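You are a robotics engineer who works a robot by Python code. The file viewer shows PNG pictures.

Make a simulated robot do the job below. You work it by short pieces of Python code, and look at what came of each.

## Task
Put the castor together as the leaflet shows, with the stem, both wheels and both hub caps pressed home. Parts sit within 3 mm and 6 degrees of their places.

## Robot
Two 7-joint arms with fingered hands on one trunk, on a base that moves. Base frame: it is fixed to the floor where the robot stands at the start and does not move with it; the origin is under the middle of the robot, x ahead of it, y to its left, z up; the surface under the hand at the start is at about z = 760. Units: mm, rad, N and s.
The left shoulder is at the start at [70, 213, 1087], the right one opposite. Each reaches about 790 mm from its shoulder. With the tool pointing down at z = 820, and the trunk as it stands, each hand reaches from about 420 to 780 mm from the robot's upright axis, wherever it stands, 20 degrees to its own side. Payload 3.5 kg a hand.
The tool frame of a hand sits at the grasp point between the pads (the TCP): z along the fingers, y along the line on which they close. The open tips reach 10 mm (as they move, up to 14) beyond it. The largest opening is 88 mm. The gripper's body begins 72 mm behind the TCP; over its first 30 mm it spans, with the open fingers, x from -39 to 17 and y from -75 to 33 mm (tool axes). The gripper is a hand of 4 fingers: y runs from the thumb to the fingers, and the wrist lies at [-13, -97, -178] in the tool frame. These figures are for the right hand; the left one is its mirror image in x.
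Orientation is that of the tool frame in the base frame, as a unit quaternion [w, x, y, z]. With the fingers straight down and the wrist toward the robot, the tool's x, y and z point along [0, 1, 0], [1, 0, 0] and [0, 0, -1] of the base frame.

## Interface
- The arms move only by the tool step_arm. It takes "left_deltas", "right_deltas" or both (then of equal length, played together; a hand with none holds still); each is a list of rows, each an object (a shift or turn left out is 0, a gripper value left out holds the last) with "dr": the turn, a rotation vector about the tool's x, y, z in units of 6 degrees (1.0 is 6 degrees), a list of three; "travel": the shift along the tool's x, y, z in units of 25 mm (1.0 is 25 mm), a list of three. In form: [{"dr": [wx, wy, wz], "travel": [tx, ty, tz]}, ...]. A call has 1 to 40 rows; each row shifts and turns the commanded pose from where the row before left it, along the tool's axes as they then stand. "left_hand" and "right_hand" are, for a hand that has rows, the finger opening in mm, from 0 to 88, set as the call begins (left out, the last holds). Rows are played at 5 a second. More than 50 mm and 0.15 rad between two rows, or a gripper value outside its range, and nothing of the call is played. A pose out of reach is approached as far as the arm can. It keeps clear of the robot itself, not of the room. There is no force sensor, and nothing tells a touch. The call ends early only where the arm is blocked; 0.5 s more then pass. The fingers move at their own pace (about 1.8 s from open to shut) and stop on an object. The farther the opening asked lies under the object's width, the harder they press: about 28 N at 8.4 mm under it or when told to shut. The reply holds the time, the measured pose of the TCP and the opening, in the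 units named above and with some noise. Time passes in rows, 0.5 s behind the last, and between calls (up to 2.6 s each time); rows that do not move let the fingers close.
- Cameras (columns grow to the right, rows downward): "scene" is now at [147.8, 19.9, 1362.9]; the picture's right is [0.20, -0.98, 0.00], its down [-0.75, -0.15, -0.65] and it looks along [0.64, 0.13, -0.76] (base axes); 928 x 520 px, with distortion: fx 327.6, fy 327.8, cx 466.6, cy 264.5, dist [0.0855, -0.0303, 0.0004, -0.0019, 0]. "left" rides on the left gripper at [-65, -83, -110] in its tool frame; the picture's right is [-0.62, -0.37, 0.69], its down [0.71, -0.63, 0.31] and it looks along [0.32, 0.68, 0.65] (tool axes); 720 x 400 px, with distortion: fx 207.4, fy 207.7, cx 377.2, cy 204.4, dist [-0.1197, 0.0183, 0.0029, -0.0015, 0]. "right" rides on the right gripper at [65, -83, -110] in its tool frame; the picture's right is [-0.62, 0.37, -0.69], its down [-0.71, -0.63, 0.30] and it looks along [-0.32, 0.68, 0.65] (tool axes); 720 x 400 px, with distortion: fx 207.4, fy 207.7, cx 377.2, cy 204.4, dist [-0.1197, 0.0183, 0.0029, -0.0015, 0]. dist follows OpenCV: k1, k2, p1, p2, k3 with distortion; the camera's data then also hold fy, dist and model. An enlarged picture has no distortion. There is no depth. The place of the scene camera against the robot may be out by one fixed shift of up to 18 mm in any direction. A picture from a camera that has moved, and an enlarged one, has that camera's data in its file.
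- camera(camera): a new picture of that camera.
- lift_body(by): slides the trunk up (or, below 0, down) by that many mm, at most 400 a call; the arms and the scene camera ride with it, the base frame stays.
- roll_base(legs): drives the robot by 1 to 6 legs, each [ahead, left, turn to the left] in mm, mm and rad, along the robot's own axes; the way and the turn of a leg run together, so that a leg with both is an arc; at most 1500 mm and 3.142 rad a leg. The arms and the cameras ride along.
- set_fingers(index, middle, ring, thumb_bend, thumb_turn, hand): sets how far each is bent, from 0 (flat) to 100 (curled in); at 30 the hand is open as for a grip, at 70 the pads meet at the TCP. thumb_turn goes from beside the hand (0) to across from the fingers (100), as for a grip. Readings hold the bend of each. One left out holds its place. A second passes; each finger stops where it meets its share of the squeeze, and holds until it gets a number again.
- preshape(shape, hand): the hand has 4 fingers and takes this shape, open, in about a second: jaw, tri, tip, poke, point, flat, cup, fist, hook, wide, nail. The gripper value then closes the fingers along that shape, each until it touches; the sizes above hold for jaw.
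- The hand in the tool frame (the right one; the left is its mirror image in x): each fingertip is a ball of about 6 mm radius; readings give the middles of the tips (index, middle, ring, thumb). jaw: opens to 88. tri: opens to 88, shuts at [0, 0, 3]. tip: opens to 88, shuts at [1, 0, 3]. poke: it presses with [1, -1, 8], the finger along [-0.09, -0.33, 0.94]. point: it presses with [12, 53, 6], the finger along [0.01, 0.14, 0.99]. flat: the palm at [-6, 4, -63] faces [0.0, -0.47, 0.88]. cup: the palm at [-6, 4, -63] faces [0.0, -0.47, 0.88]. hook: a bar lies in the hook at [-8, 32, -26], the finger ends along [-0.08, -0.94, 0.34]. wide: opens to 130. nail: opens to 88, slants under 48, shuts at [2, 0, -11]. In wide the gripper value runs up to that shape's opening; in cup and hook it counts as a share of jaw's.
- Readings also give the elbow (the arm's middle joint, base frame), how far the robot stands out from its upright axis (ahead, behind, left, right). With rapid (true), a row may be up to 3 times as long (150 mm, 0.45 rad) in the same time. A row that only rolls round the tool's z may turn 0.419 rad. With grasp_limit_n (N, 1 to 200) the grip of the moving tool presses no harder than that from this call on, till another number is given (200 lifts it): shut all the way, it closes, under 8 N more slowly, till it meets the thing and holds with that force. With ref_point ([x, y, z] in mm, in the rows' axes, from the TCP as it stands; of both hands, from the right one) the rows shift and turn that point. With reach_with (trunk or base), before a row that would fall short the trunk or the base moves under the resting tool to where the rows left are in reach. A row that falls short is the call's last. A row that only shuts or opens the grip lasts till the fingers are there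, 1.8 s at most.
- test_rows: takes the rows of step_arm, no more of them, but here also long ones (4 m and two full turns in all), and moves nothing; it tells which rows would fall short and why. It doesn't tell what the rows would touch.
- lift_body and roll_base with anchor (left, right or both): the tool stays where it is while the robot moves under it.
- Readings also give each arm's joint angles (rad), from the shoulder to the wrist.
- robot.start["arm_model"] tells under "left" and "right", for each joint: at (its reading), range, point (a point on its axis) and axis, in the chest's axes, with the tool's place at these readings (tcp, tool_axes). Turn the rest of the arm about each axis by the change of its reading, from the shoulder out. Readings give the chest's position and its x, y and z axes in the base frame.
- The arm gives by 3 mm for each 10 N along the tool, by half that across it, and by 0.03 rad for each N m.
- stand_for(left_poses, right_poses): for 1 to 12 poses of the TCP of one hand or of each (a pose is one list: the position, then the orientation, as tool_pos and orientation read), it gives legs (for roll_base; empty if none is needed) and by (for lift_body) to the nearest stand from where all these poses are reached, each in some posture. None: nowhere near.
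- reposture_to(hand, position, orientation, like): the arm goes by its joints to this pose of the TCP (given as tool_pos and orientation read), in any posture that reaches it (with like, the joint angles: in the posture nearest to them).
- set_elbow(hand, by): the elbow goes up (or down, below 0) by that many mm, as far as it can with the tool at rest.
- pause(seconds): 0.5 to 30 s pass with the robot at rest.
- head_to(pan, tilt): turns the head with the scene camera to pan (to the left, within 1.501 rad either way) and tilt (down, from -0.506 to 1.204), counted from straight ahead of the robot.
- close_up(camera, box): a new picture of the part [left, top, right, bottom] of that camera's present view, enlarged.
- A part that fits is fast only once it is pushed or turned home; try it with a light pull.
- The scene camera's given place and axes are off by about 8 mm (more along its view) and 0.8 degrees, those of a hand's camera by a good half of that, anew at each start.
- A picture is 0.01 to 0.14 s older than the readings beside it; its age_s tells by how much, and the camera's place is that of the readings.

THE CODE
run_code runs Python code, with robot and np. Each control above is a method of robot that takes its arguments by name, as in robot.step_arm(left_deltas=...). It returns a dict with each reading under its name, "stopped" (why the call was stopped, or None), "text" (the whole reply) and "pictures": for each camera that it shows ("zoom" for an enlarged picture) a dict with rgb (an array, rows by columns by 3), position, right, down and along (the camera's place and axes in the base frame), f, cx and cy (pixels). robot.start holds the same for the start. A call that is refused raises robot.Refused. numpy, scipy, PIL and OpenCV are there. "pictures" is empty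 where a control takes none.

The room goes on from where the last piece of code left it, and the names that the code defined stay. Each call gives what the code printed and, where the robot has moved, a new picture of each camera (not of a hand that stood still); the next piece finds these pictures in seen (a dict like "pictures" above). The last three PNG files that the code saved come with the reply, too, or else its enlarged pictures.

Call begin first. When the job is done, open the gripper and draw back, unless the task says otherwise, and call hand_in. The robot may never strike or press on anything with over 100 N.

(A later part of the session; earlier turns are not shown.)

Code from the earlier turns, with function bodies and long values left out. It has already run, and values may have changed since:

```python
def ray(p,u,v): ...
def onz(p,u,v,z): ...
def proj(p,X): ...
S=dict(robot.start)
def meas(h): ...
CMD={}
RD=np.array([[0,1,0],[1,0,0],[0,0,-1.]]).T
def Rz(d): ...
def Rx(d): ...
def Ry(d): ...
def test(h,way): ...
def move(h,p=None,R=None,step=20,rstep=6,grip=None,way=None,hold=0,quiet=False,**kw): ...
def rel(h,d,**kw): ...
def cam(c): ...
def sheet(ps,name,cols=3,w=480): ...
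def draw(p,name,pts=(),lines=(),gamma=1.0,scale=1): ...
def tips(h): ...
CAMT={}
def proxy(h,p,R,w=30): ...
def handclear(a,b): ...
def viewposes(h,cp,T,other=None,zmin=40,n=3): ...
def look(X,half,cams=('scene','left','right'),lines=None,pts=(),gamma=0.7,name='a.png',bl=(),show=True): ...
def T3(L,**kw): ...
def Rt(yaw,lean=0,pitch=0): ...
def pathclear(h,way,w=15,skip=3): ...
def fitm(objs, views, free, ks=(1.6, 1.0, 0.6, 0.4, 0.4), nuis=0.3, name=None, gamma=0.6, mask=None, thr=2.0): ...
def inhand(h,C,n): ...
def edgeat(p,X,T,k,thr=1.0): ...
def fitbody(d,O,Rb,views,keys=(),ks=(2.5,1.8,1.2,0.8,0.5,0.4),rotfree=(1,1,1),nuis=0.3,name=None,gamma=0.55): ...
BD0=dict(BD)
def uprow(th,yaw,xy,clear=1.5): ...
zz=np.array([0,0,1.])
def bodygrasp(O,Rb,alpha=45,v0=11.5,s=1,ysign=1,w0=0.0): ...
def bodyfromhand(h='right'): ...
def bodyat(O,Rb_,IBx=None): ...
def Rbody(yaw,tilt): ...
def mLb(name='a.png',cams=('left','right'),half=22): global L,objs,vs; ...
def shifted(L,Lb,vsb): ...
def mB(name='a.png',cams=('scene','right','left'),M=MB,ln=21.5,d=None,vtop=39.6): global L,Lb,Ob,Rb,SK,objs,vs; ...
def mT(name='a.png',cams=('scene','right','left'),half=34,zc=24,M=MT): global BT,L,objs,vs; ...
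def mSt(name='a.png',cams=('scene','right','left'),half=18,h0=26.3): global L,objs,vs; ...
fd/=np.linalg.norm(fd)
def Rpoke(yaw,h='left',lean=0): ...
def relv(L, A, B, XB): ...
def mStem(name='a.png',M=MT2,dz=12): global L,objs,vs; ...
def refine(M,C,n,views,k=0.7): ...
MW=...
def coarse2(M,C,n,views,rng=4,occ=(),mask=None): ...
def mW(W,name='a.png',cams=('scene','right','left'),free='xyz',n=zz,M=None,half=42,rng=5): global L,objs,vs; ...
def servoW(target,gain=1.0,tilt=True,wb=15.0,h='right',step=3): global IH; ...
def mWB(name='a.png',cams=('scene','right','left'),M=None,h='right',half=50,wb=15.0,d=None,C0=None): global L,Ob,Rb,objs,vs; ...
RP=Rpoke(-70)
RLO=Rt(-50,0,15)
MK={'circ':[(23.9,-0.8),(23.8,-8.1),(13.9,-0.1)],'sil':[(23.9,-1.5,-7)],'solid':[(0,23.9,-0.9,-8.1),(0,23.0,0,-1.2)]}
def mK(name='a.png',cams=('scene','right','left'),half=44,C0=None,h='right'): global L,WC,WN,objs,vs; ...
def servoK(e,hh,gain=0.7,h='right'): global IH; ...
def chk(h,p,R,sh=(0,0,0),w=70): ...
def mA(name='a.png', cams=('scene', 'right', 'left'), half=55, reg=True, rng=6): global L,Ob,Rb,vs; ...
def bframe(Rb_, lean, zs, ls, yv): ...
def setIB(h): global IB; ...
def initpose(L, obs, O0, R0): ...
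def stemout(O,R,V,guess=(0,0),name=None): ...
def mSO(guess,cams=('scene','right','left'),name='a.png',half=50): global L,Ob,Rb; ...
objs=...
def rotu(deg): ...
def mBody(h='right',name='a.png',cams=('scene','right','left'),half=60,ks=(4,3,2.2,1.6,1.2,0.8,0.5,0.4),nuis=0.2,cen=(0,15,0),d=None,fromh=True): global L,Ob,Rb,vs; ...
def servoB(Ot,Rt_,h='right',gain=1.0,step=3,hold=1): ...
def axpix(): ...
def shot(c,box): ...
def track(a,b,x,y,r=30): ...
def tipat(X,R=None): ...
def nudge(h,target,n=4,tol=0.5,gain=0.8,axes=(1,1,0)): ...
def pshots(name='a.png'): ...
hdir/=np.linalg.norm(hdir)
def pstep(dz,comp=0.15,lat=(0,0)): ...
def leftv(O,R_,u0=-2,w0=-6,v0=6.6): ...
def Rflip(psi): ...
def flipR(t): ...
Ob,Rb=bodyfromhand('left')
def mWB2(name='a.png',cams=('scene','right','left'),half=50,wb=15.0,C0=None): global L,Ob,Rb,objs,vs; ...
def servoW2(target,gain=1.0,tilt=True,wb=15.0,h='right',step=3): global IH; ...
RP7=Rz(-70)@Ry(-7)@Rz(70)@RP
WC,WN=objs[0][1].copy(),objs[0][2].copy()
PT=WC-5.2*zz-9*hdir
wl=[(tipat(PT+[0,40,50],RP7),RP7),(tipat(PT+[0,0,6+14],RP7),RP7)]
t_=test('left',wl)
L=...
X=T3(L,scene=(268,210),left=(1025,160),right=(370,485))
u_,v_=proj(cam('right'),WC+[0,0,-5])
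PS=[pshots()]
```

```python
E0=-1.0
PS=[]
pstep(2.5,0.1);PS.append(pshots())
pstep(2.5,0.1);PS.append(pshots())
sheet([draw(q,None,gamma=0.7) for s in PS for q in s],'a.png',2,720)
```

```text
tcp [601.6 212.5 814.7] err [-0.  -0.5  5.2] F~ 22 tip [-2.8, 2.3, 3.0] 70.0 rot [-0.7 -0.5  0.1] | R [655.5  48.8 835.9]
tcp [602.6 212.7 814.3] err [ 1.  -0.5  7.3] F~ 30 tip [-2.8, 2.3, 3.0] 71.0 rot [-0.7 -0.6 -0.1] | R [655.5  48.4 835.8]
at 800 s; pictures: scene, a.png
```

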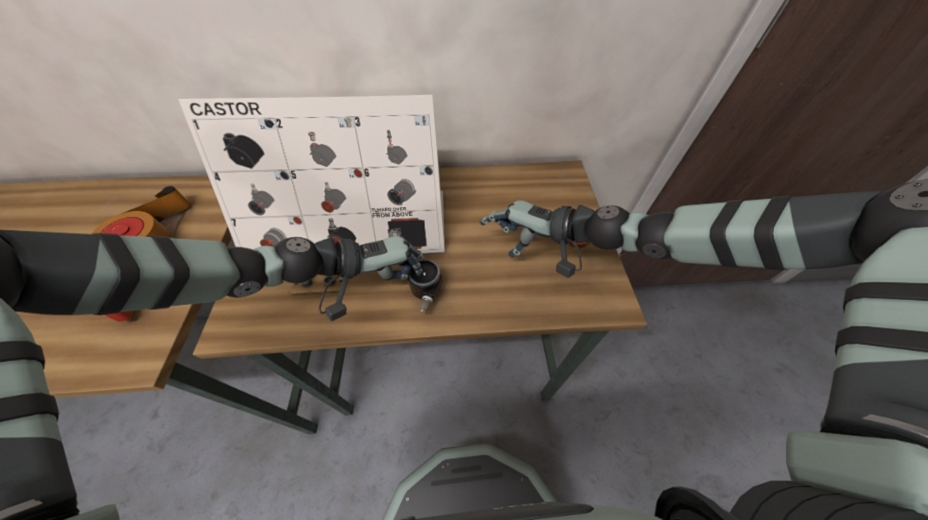

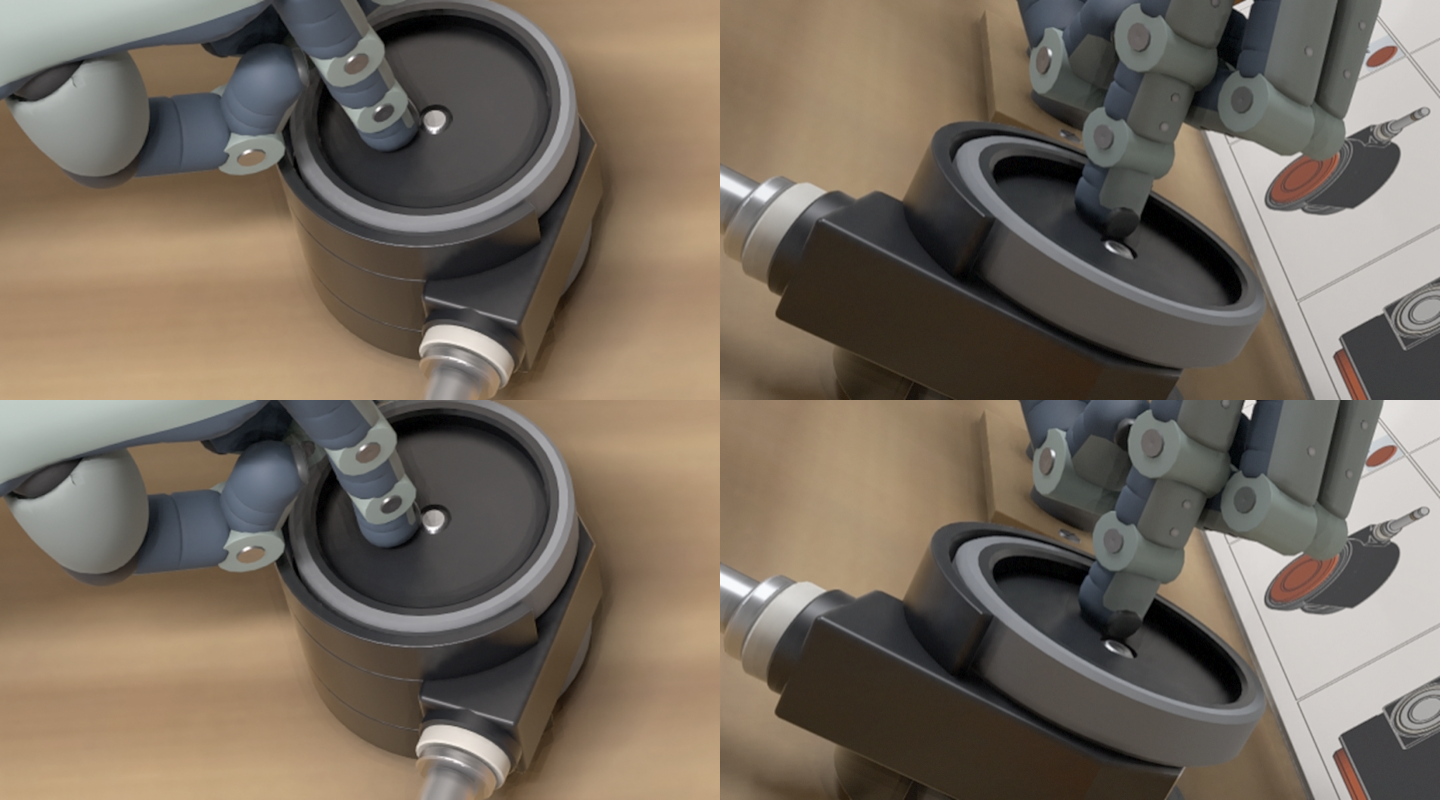

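```python
PS=[]
F=pstep(2.0,0.2);PS.append(pshots())
F=pstep(2.0,0.2);PS.append(pshots())
sheet([draw(q,None,gamma=0.7) for s in PS for q in s],'a.png',2,720)
```

```text
tcp [602.8 212.2 813.8] err [ 1.4 -1.4  8.8] F~ 35 tip [-2.6, 1.1, 3.5] 70.0 rot [-1.1 -0.6 -0.1] | R [655.1  48.5 836.1]
tcp [602.  212.3 813.7] err [ 0.7 -1.7 10.7] F~ 42 tip [-2.6, 1.1, 3.5] 70.0 rot [-1.2 -0.9 -0. ] | R [655.1  48.5 836.2]
at 802 s; pictures: scene, a.png
```

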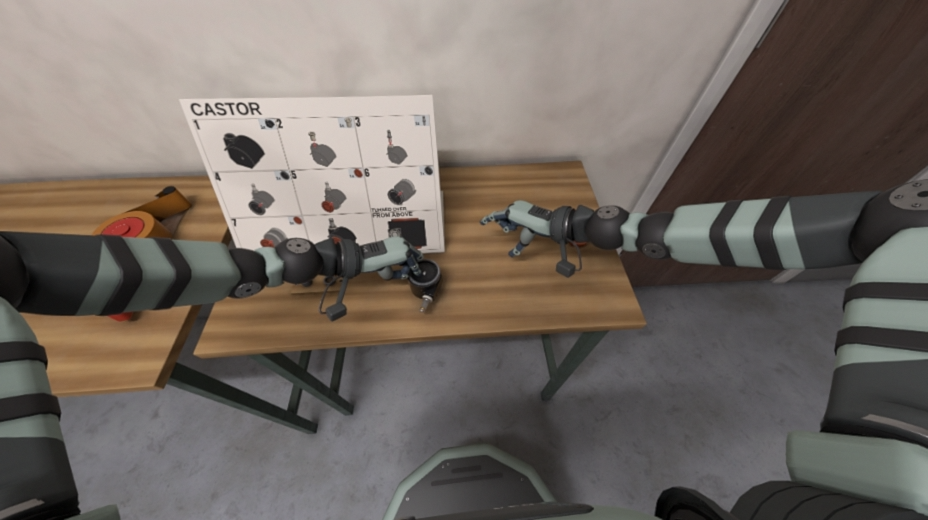

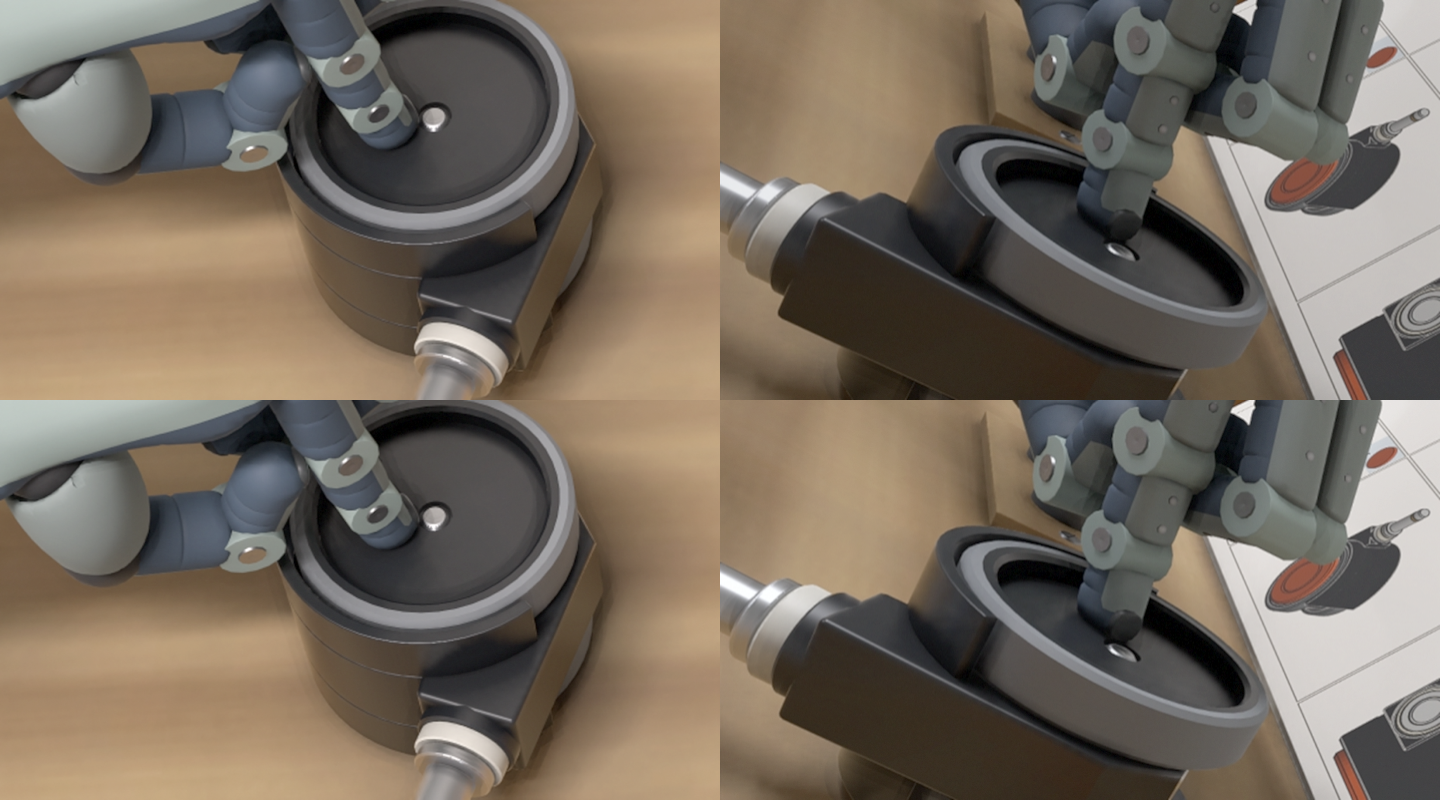

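```python
PS=[]
F=pstep(2.3,0.15);PS.append(pshots())
pstep(-5,0.17);pstep(-5,0.12);pstep(-5,0.08);PS.append(pshots())
rel('left',[0,0,30],step=5,hold=1)
sheet([draw(q,None,gamma=0.7) for s in PS for q in s],'b.png',2,720)
move('left',way=[(np.array([600,290,875.]),RLO),(np.array([600,345,865.]),RLO)],hold=1)
Rb=Rz(4)@Rb
e=mWB2(C0=(Ob-25.9*Rb[:,2],-Rb[:,2]),half=45)
```

```text
tcp [601.9 212.6 813.5] err [ 0.8 -1.7 12.8] F~ 49 tip [-1.1, 2.2, 2.9] 70.0 rot [-1.4 -0.9 -0.1] | R [653.   49.6 836.4]
tcp [603.8 211.3 816. ] err [ 2.4 -2.2 10.3] F~ 40 tip [-2.6, 1.2, 2.7] 71.0 rot [-0.9 -0.7 -0.1] | R [655.1  48.6 835.9]
tcp [603.3 211.8 816.1] err [ 1.6 -1.1  5.4] F~ 23 tip [-2.4, -2.9, 2.3] 72.0 rot [-0.7 -0.4  0.1] | R [655.   48.9 835.9]
tcp [601.8 211.2 815. ] err [-0.  -1.4 -0.7] F~ 1 tip [-1.8, -3.2, 1.2] 72.0 rot [-0.3  0.  -0. ] | R [655.3  48.9 835.8]
left pos [601.  214.9 844.2] err [-0.805  2.346 -1.536] roterr(base,deg) [-0.16  0.09  0.2 ] w 0.0
left pos [598.7 345.6 863.6] err [-1.3  0.6 -1.4] roterr(base,deg) [-0.05  0.04 -0.14] w 0.0
body O [604.99 196.95 792.1 ] u [-0.435 -0.9    0.01 ] v [-0.9    0.435 -0.033] w [ 0.026 -0.023 -0.999] inl 199 / 338 shifts [[0.8, -0.2, 0.3], [-0.4, 0.4, 0.3], [-0.4, -0.2, -0.5]]
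 obj 0 C [605.38 198.68 817.94] n [0.005 0.015 1.   ] inl ['101/265', '210/286', '121/302']
 view shifts [[-0.0, 0.0, -0.0], [-0.0, 0.0, -0.0], [0.0, -0.0, 0.0]]
part underside in body frame [ -1.4    0.01 -10.87] tilt [-0.006 -0.031 -1.   ]
at 812 s; pictures: scene, left, b.png, a.png
```

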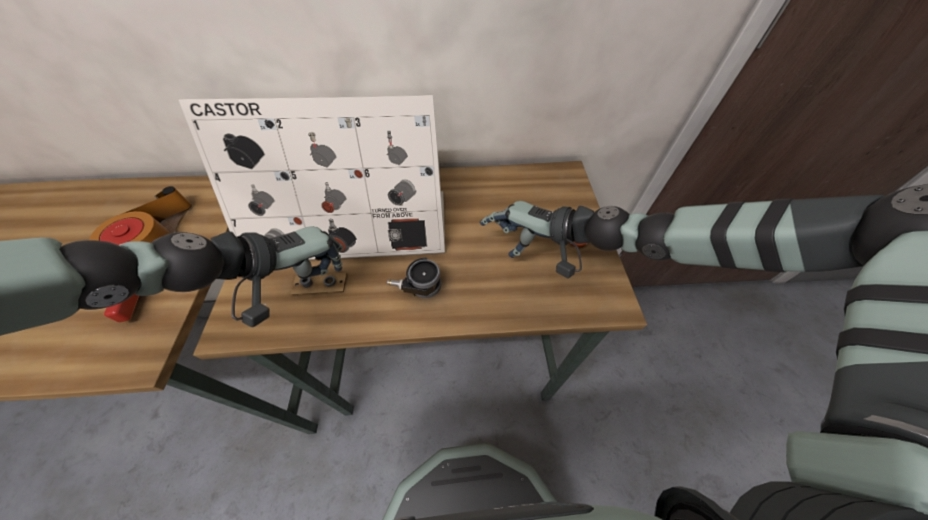

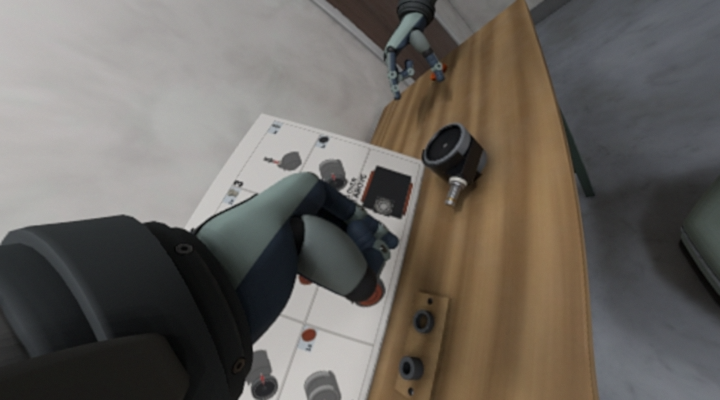

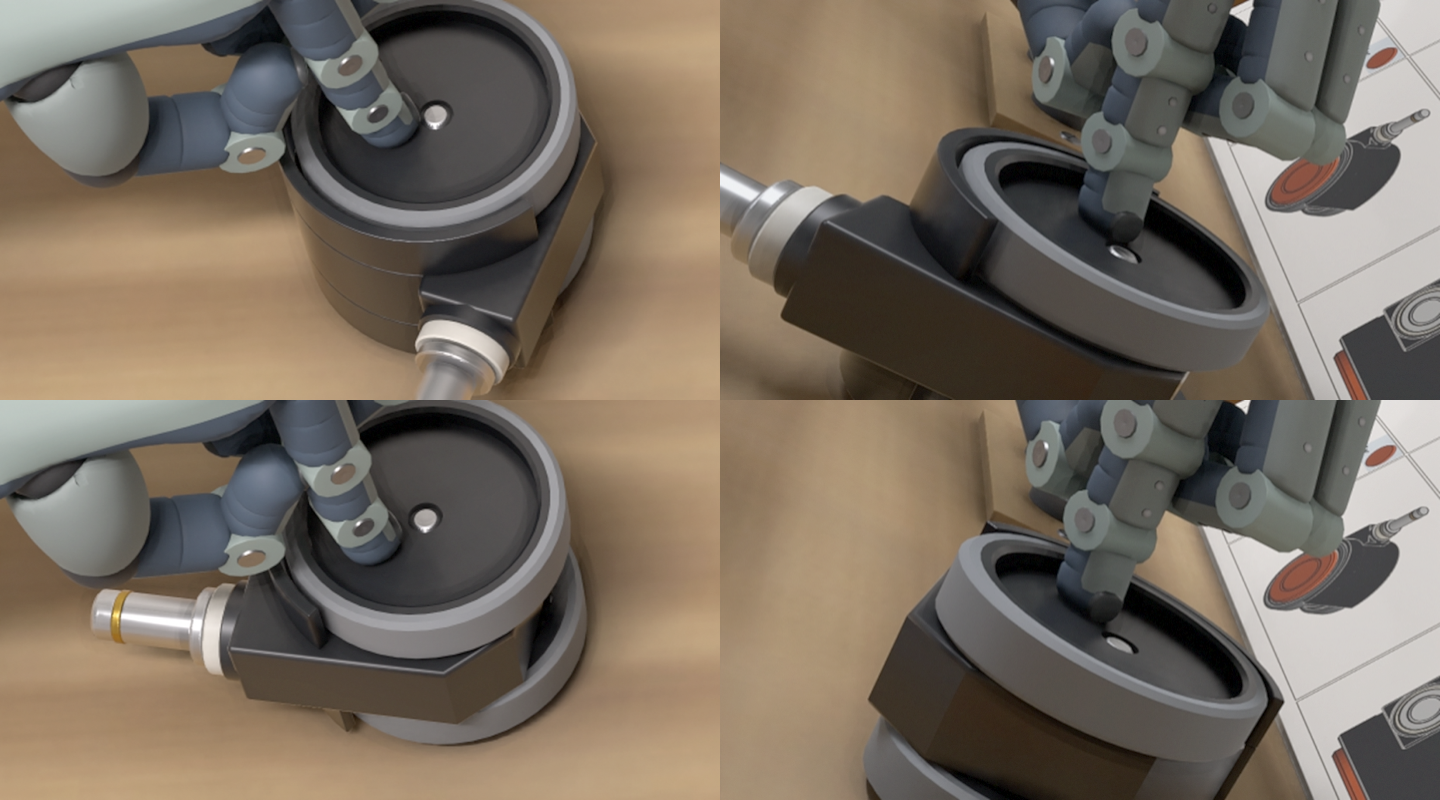

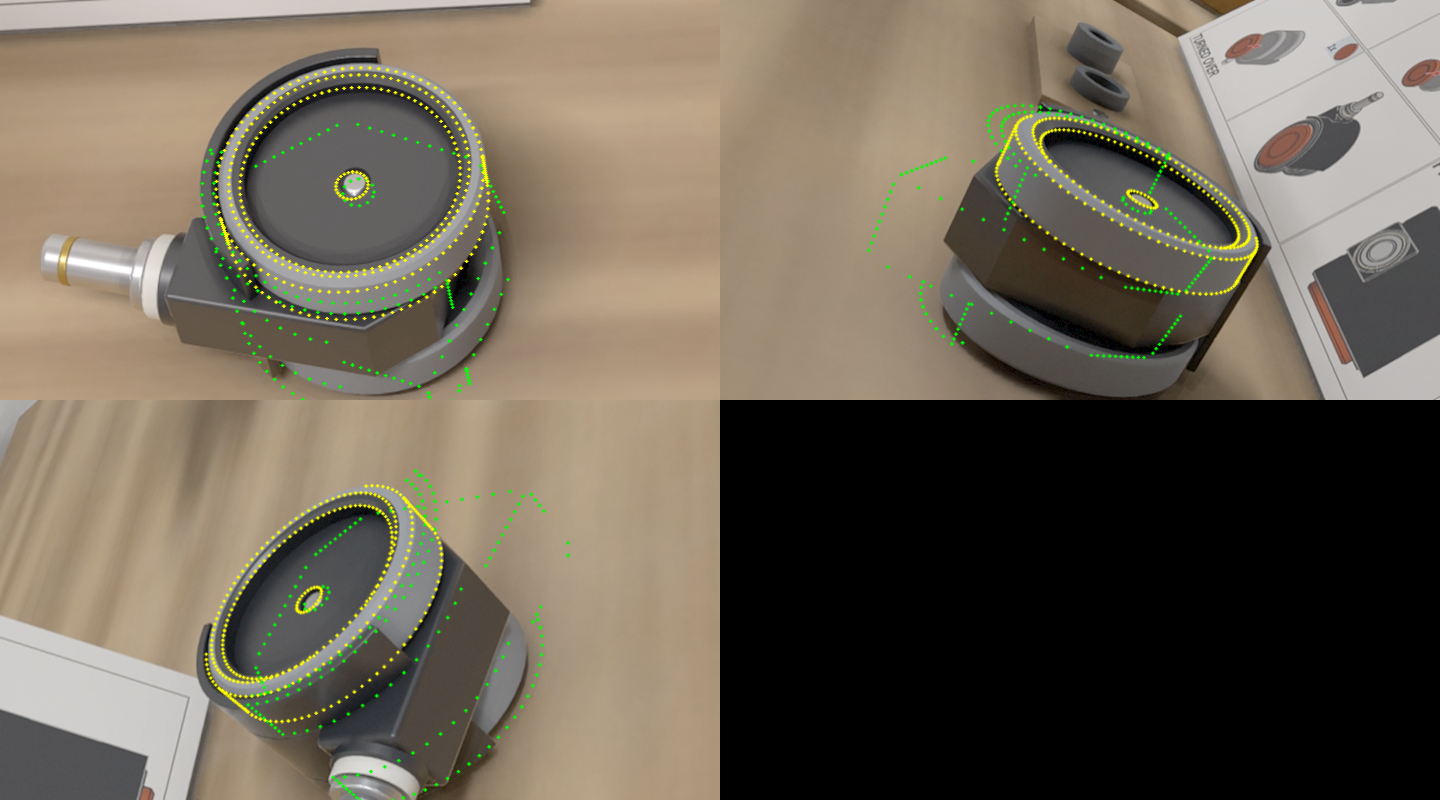

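```python
L=look(WC-10*zz,60,show=False)
X=onz(L['scene'],*proj(L['scene'],WC),WC[2]) if False else None
# stem ring position from the last sheet
Lp=look(Ob+Rb[:,2]*-14,45,cams=('scene',),show=False)['scene']
o,d=ray(Lp,63,260);Xs=o+d*(792-o[2])/d[2];dv=Xs-WC;hd=np.degrees(np.arctan2(dv[1],dv[0]))-np.degrees(np.arctan2(20.7,64));print(Xs,hd)
Rb=Rflip(hd+180);Ob=np.r_[WC[:2],791.3]
e=mWB2(C0=(Ob-25.9*Rb[:,2],-Rb[:,2]),half=55)
```

```text
[604.536 265.768 792.   ] 71.56306154679042
body O [605.05 196.48 791.1 ] u [-0.945  0.327  0.021] v [ 0.326  0.945 -0.022] w [-0.027 -0.014 -1.   ] inl 281 / 459 shifts [[0.4, -0.8, 0.4], [0.1, -0.3, -0.5], [-0.4, 1.1, 0.1]]
 obj 0 C [606.56 197.74 817.04] n [-0.005  0.017  1.   ] inl ['245/352', '137/252', '201/313']
 view shifts [[-0.0, 0.0, -0.0], [0.0, -0.0, -0.0], [0.0, -0.0, 0.0]]
part underside in body frame [ -0.94   1.23 -10.99] tilt [ 0.032 -0.007 -0.999]
at 812 s; pictures: a.png
```

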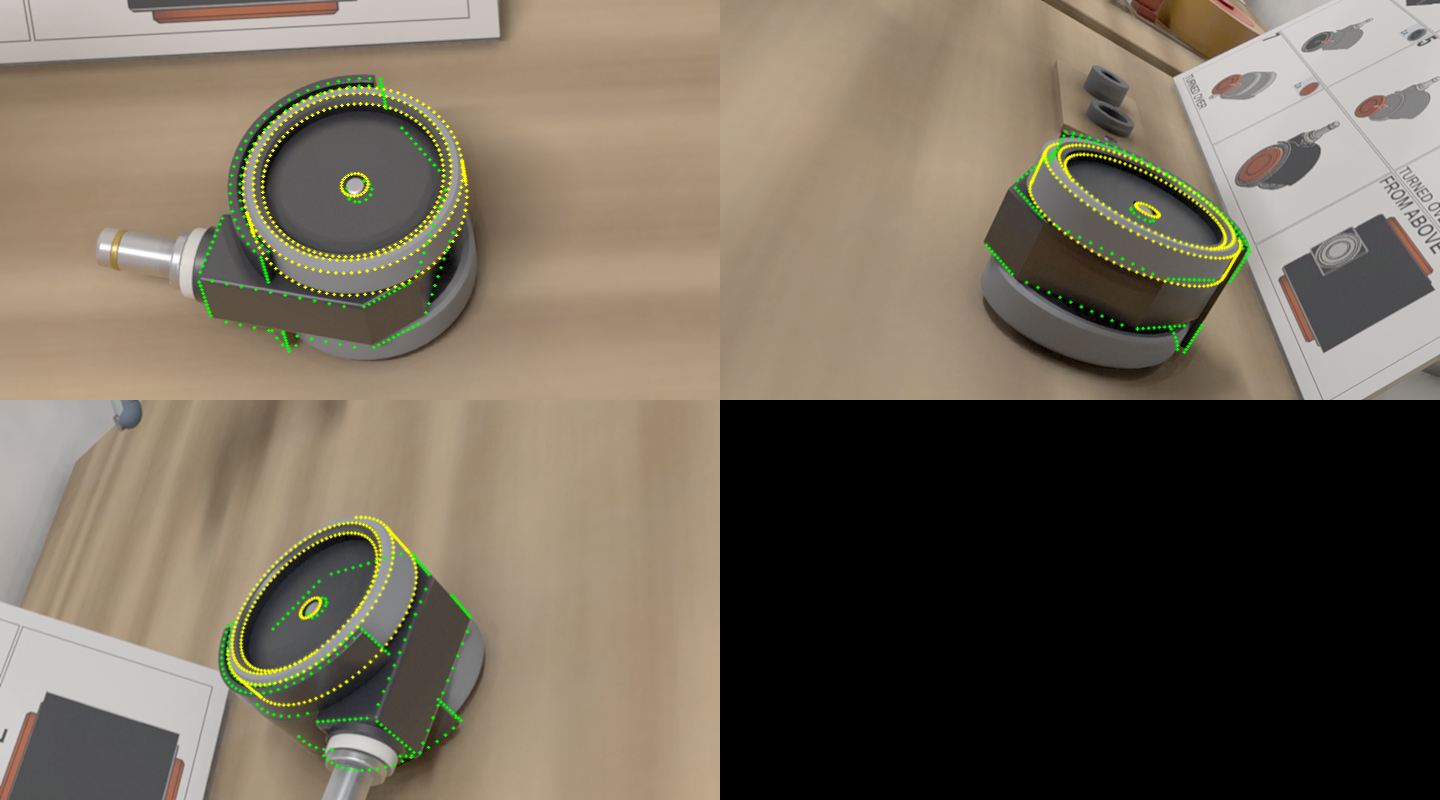

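```python
for hd in (72.5,74.5):
    Rb=Rflip(hd+180);Ob=np.array([606.0,197.6,791.6])
    e=mWB2(C0=(Ob-25.7*Rb[:,2],-Rb[:,2]),half=48)
```

```text
body O [604.92 197.36 792.39] u [-0.952  0.305  0.01 ] v [ 0.305  0.952 -0.034] w [-0.02  -0.029 -0.999] inl 348 / 503 shifts [[0.1, -0.0, -0.1], [-0.1, 0.0, 0.8], [-0.0, 0.0, -0.6]]
 obj 0 C [605.59 198.43 817.88] n [0.013 0.023 1.   ] inl ['247/362', '163/282', '188/309']
 view shifts [[-0.0, 0.0, 0.0], [0.0, -0.0, -0.0], [-0.0, -0.0, 0.0]]
part underside in body frame [ -0.12   0.46 -10.52] tilt [ 0.005 -0.008 -1.   ]
body O [604.88 197.17 792.43] u [-0.954  0.3    0.017] v [ 0.3    0.954 -0.031] w [-0.025 -0.025 -0.999] inl 346 / 506 shifts [[0.1, -0.2, -0.2], [-0.0, 0.4, 0.6], [-0.1, -0.2, -0.4]]
 obj 0 C [605.49 198.22 818.05] n [0.01  0.021 1.   ] inl ['243/362', '186/282', '213/309']
 view shifts [[0.0, 0.0, 0.0], [-0.0, -0.0, -0.0], [-0.0, -0.0, 0.0]]
part underside in body frame [ -0.04   0.5  -10.65] tilt [ 0.013 -0.008 -1.   ]
at 812 s; pictures: a.png
```

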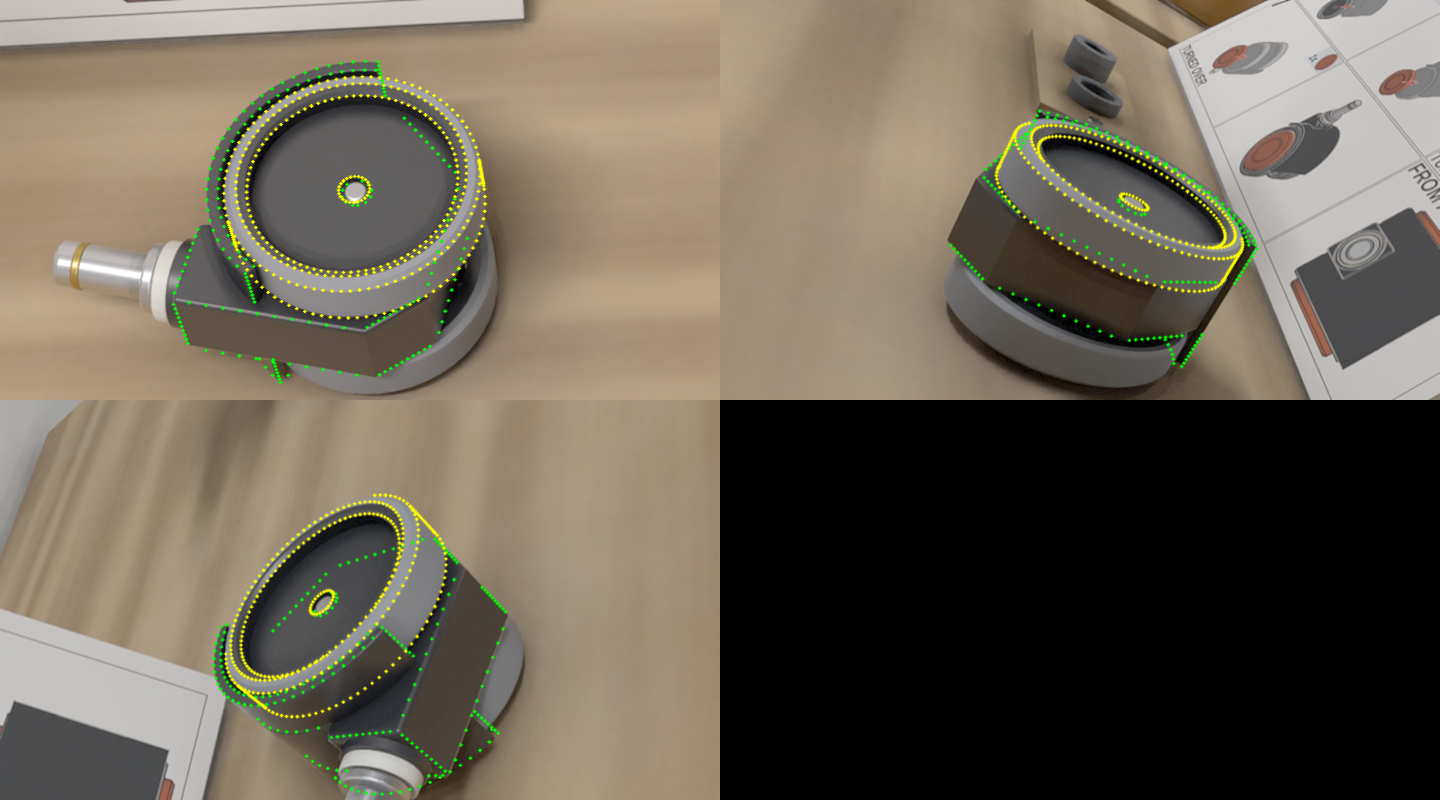

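```python
WC,WN=objs[0][1].copy(),objs[0][2].copy()
for cp in ([520,60,815],[600,40,812],[480,110,812]):
    print(cp);vp=viewposes('right',cp,Ob+[0,0,-20],other=proxy('left',*meas('left'),0),zmin=12)
p_,R_=meas('right');print(p_+R_@CAMT['right'][0])
```

```text
[520, 60, 815]
(45, 60, 0) [670.712 116.858 825.58 ] clear 209 margin 0.42
(60, 60, 0) [650.86  153.928 825.58 ] clear 166 margin 0.5
(45, 45, -15) [679.144  83.899 802.313] clear 236 margin 0.59
[600, 40, 812]
(105, 60, 0) [626.115 198.949 822.58 ] clear 116 margin 0.41
(105, 60, -15) [659.166 188.684 833.244] clear 131 margin 0.53
(120, 45, -30) [647.769 194.028 819.236] clear 124 margin 0.61
[480, 110, 812]
(45, 45, -15) [639.144 133.899 799.313] clear 180 margin 0.46
(45, 60, 0) [630.712 166.858 822.58 ] clear 153 margin 0.36
(30, 60, 0) [640.292 125.914 822.58 ] clear 194 margin 0.15
[534.114 -24.544 910.558]
at 812 s; pictures: none, as the robot has not moved
```

```python
RV2=Rz(45)@Ry(-45)@Rx(-15)@RD;PV2=np.array([672,70,808.])
way=[(np.array([665,55,850.]),RV2),(PV2,RV2)]
print(pathclear('right',way,72,0));t_=test('right',way);print(t_[:50])
if t_.startswith('every'):
    move('right',way=way,step=10,hold=2)
    L=look(Ob+[0,10,-4],42,cams=('right',),show=False);p=L['right'];print(p['position'])
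    draw(p,'a.png',gamma=0.6,scale=2)
```

```text
[[45.0, 63.0], [7.0, 48.0]]
every row is in reach
right fingertips at the last
right pos [672.9  69.  806.6] err [ 0.9 -1.  -1.4] roterr(base,deg) [-0.02 -0.19  0.03] w 71.6
[516.806  47.237 818.672]
at 815 s; pictures: scene, right, a.png
```

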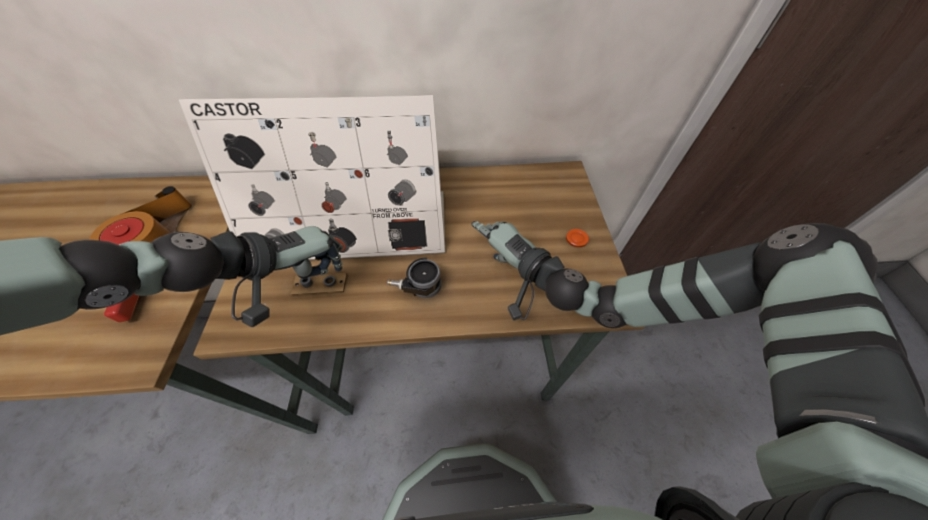

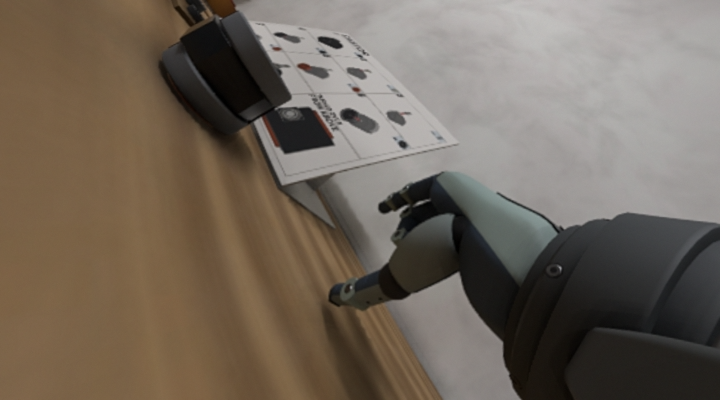

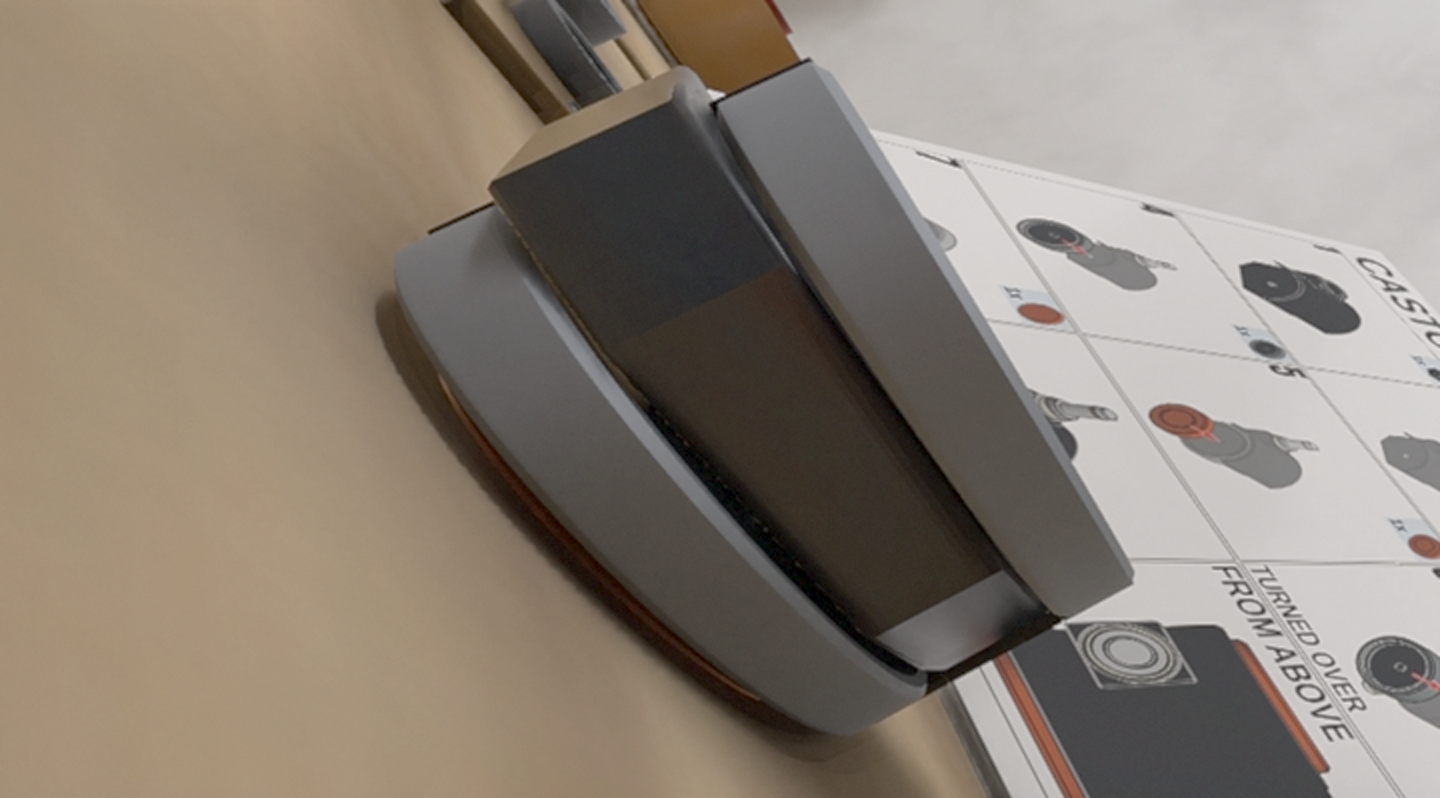

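```python
MWt={'circ':[(29.95,-1.6),(30,-13.45)],'sil':[(30,-2,-13)],'solid':MW['solid']}
L=look(Ob+[0,8,-2],45,show=False)
C2_,V_=coarse2(MW,WC,WN,list(L.values()),5)
_,O_,R_,vb=fitbody(BD0,Ob+C2_-WC,Rb,V_,ks=(2.5,1.8,1.2,0.8,0.5,0.4),nuis=0.1)
MBo={'circ':[],'sil':[],'solid':[(0,25,10.9,-10.9)]}
ob,vv=fitm([(MW,O_-25.6*R_[:,2],-R_[:,2]),(MWt,O_+25.6*R_[:,2],R_[:,2])],vb,['xyzt','xyzt'],ks=(2,1.4,1,0.6,0.4,0.4),nuis=3,name='a.png')
for o in ob: print((R_.T@(o[1]-O_)).round(2),(R_.T@o[2]).round(3))
```

```text
body O [603.79 197.93 793.55] u [-0.95   0.311  0.017] v [ 0.31   0.95  -0.016] w [-0.021 -0.01  -1.   ] inl 349 / 531 shifts [[-0.4, 0.1, -0.1], [0.2, -0.3, -0.5], [0.2, 0.2, 0.7]]
 obj 0 C [604.46 198.69 819.11] n [0.008 0.003 1.   ] inl ['277/365', '213/311', '101/205']
 obj 1 C [604.46 198.51 767.64] n [ 0.005  0.011 -1.   ] inl ['82/96', '67/91', '79/111']
 view shifts [[0.1, 0.1, 0.1], [-0.2, -0.0, 0.0], [0.1, -0.0, -0.1]]
[  0.04   0.52 -25.58] [ 0.011 -0.01  -1.   ]
[-0.89  1.17 25.89] [-0.019  0.028  0.999]
at 815 s; pictures: a.png
```

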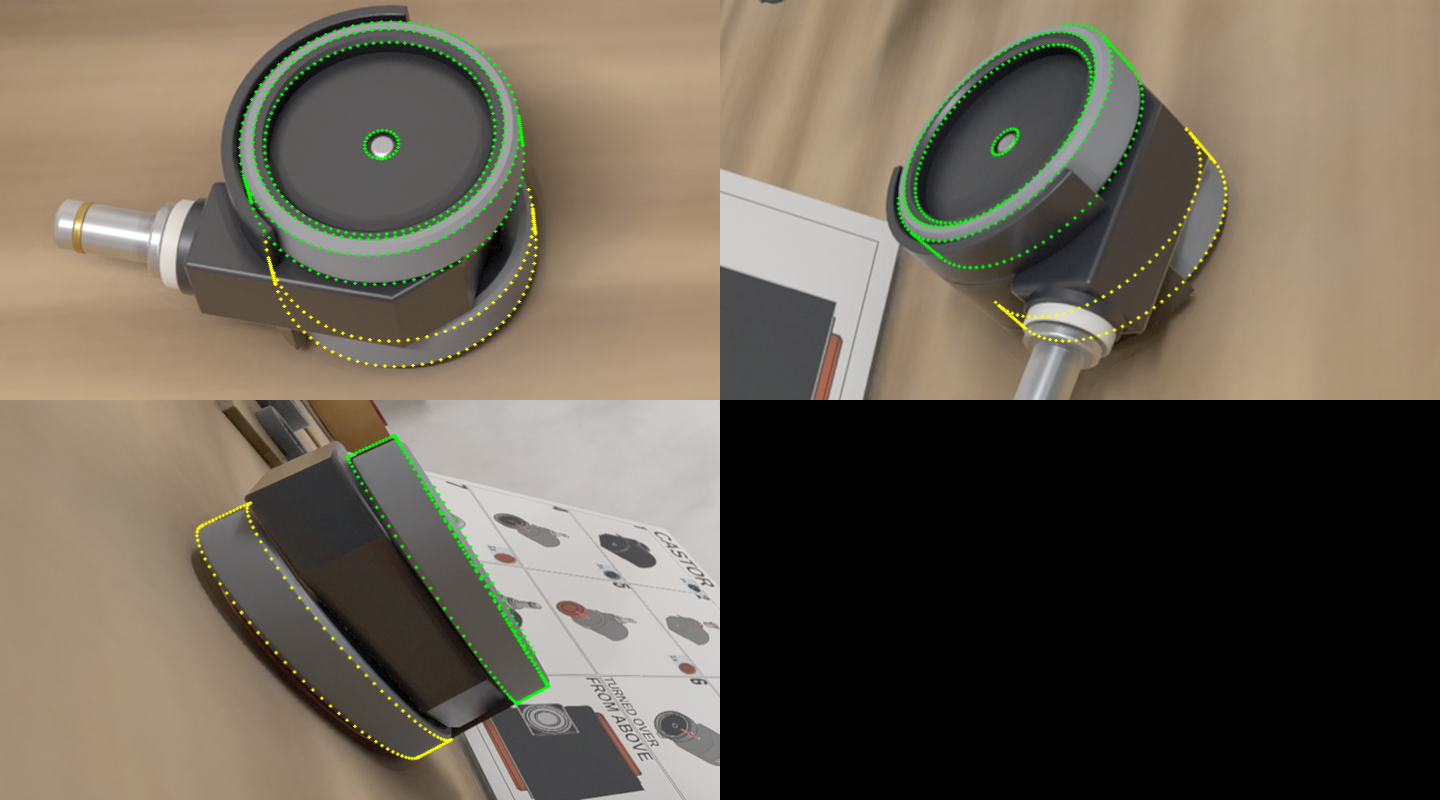

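```python
WC,WN=ob[0][1].copy(),zz.copy()
Ob=0.5*(ob[0][1]+ob[1][1]);Rb=Rflip(72+180)
RC2=Rt(20);C2=np.array([700,-140,771.2])
way=[(PV2+[-5,-15,50],RV2),(C2+[-5,0,60],RC2)]
print(pathclear('right',way,72,0));t_=test('right',way);print(t_[:50])
if t_.startswith('every'):
    move('right',way=way,hold=2,grip=60,grasp_limit_n=3.5)
    L=look(C2,45,show=True)
```

```text
[[7.0, 48.0], [56.0, 64.0]]
every row is in reach
right fingertips at the last
right pos [ 693.  -140.   828.5] err [-2.   0.  -2.7] roterr(base,deg) [-0.13 -0.19 -0.21] w 60.4
at 818 s; pictures: scene, right, a.png
```

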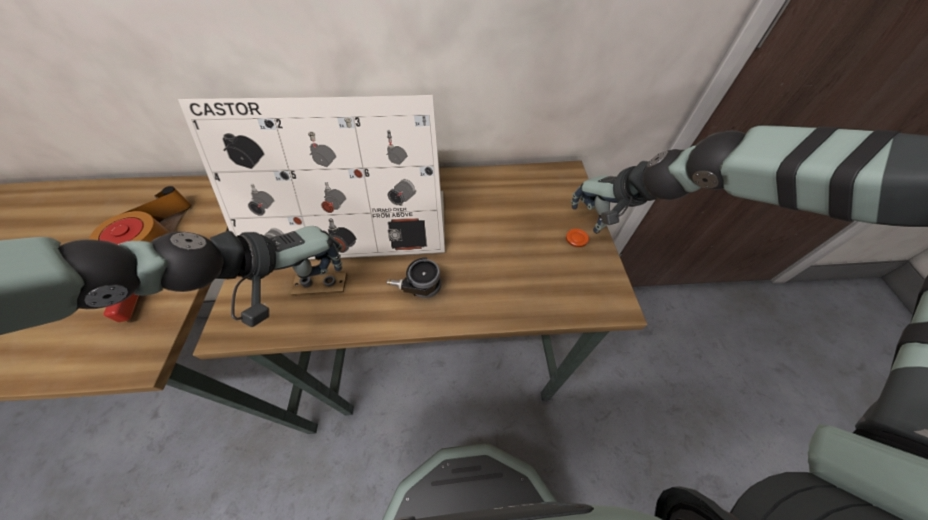

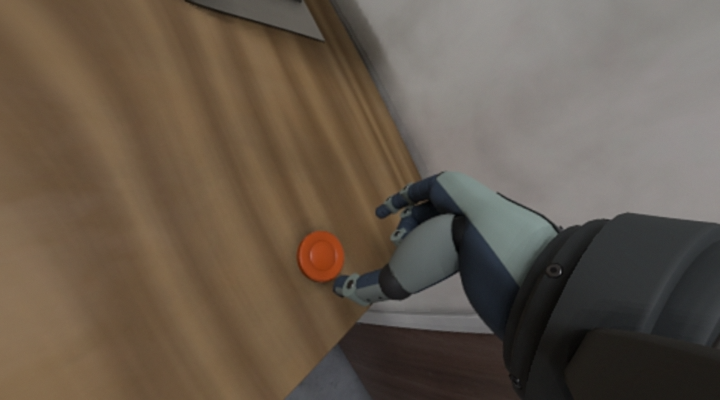

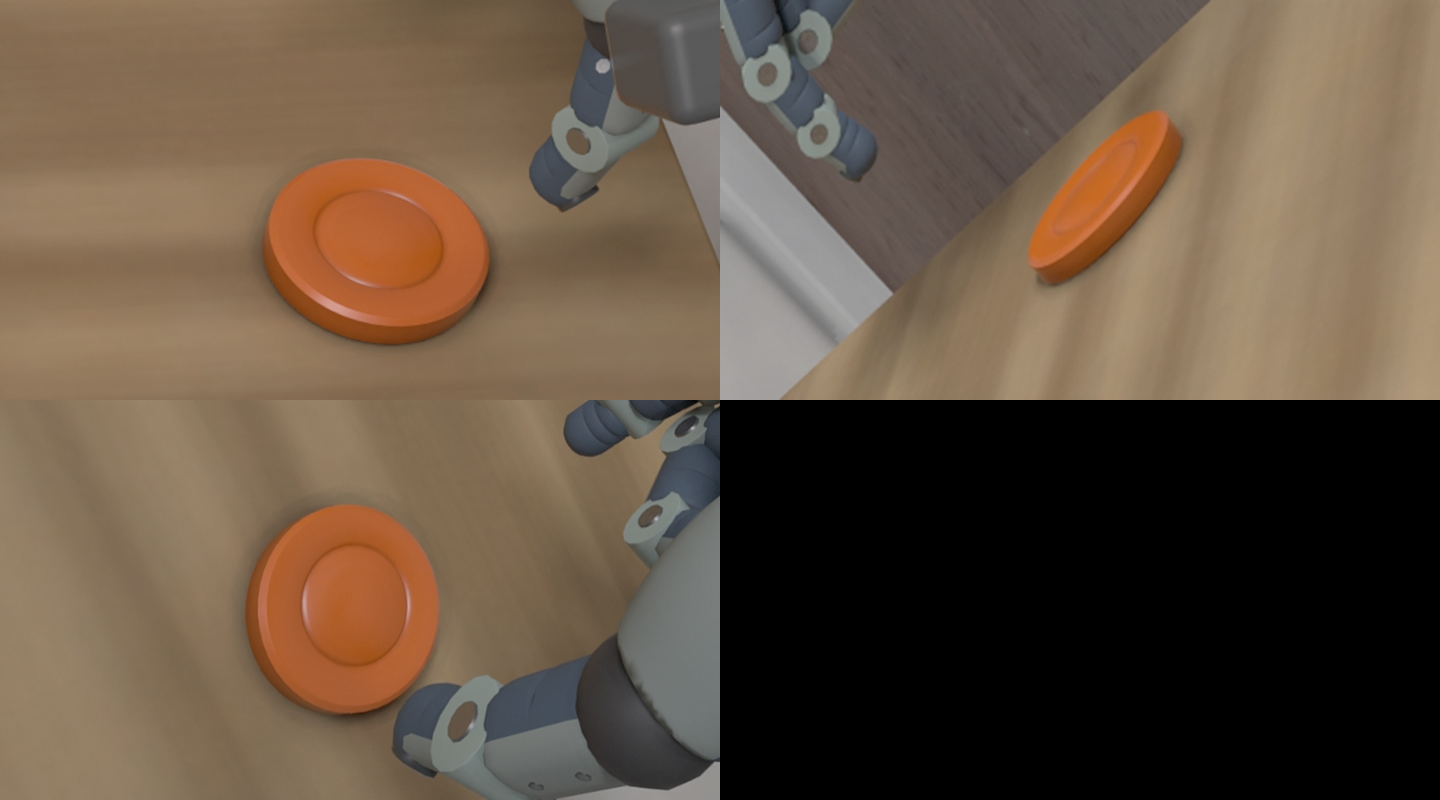

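```python
C2=T3(L,scene=(379,238),left=(1098,187),right=(356,604))
C2,_=mW(C2,name='a.png',M=MK,half=36,rng=4)
GC=C2-RC2@np.array([0.2,-0.3,0.0])   # TCP level with the cap's top
move('right',GC+[0,0,20],RC2,step=8,hold=2,grip=60)
rel('right',[0,0,-13-(meas('right')[0][2]-CMD['right'][0][2])],step=3,hold=2)
C2,_=mW(C2,name='b.png',M=MK,half=42,rng=3)
print(inhand('right',C2,zz),tips('right')[[0,3]],S['right_fingertips'])
```

```text
[ 691.655 -140.783  770.721] [0.69 1.6  2.15]
 obj 0 C [ 691.98 -140.7   771.11] n [0. 0. 1.] inl ['189/218', '171/213', '135/186']
 view shifts [[-0.1, 0.1, -0.1], [-0.1, -0.0, -0.1], [0.1, -0.0, 0.1]]
right pos [ 692.3 -140.2  789.3] err [-0.035  0.583 -1.807] roterr(base,deg) [-0.04 -0.25 -0.21] w 60.4
right pos [ 692.7 -143.2  777.9] err [ 0.365 -2.417 -2.013] roterr(base,deg) [-0.2  -0.28 -0.21] w 60.4
 obj 0 C [ 691.61 -140.51  771.  ] n [0. 0. 1.] inl ['183/218', '150/208', '125/186']
 view shifts [[-0.1, 0.0, -0.1], [-0.0, -0.0, 0.0], [0.1, 0.0, 0.1]]
(array([ 2.932, -0.138,  6.885]), array([-0.005,  0.003, -1.   ])) [[ 726.548 -130.612  774.823]
 [ 659.633 -155.538  775.18 ]] [[0.4, 36.1, 3.2], [-8.1, -2.8, -38.7], [-21.1, -5.9, -46.3], [-0.4, -35.3, 2.6]]
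at 821 s; pictures: scene, right, a.png, b.png
```

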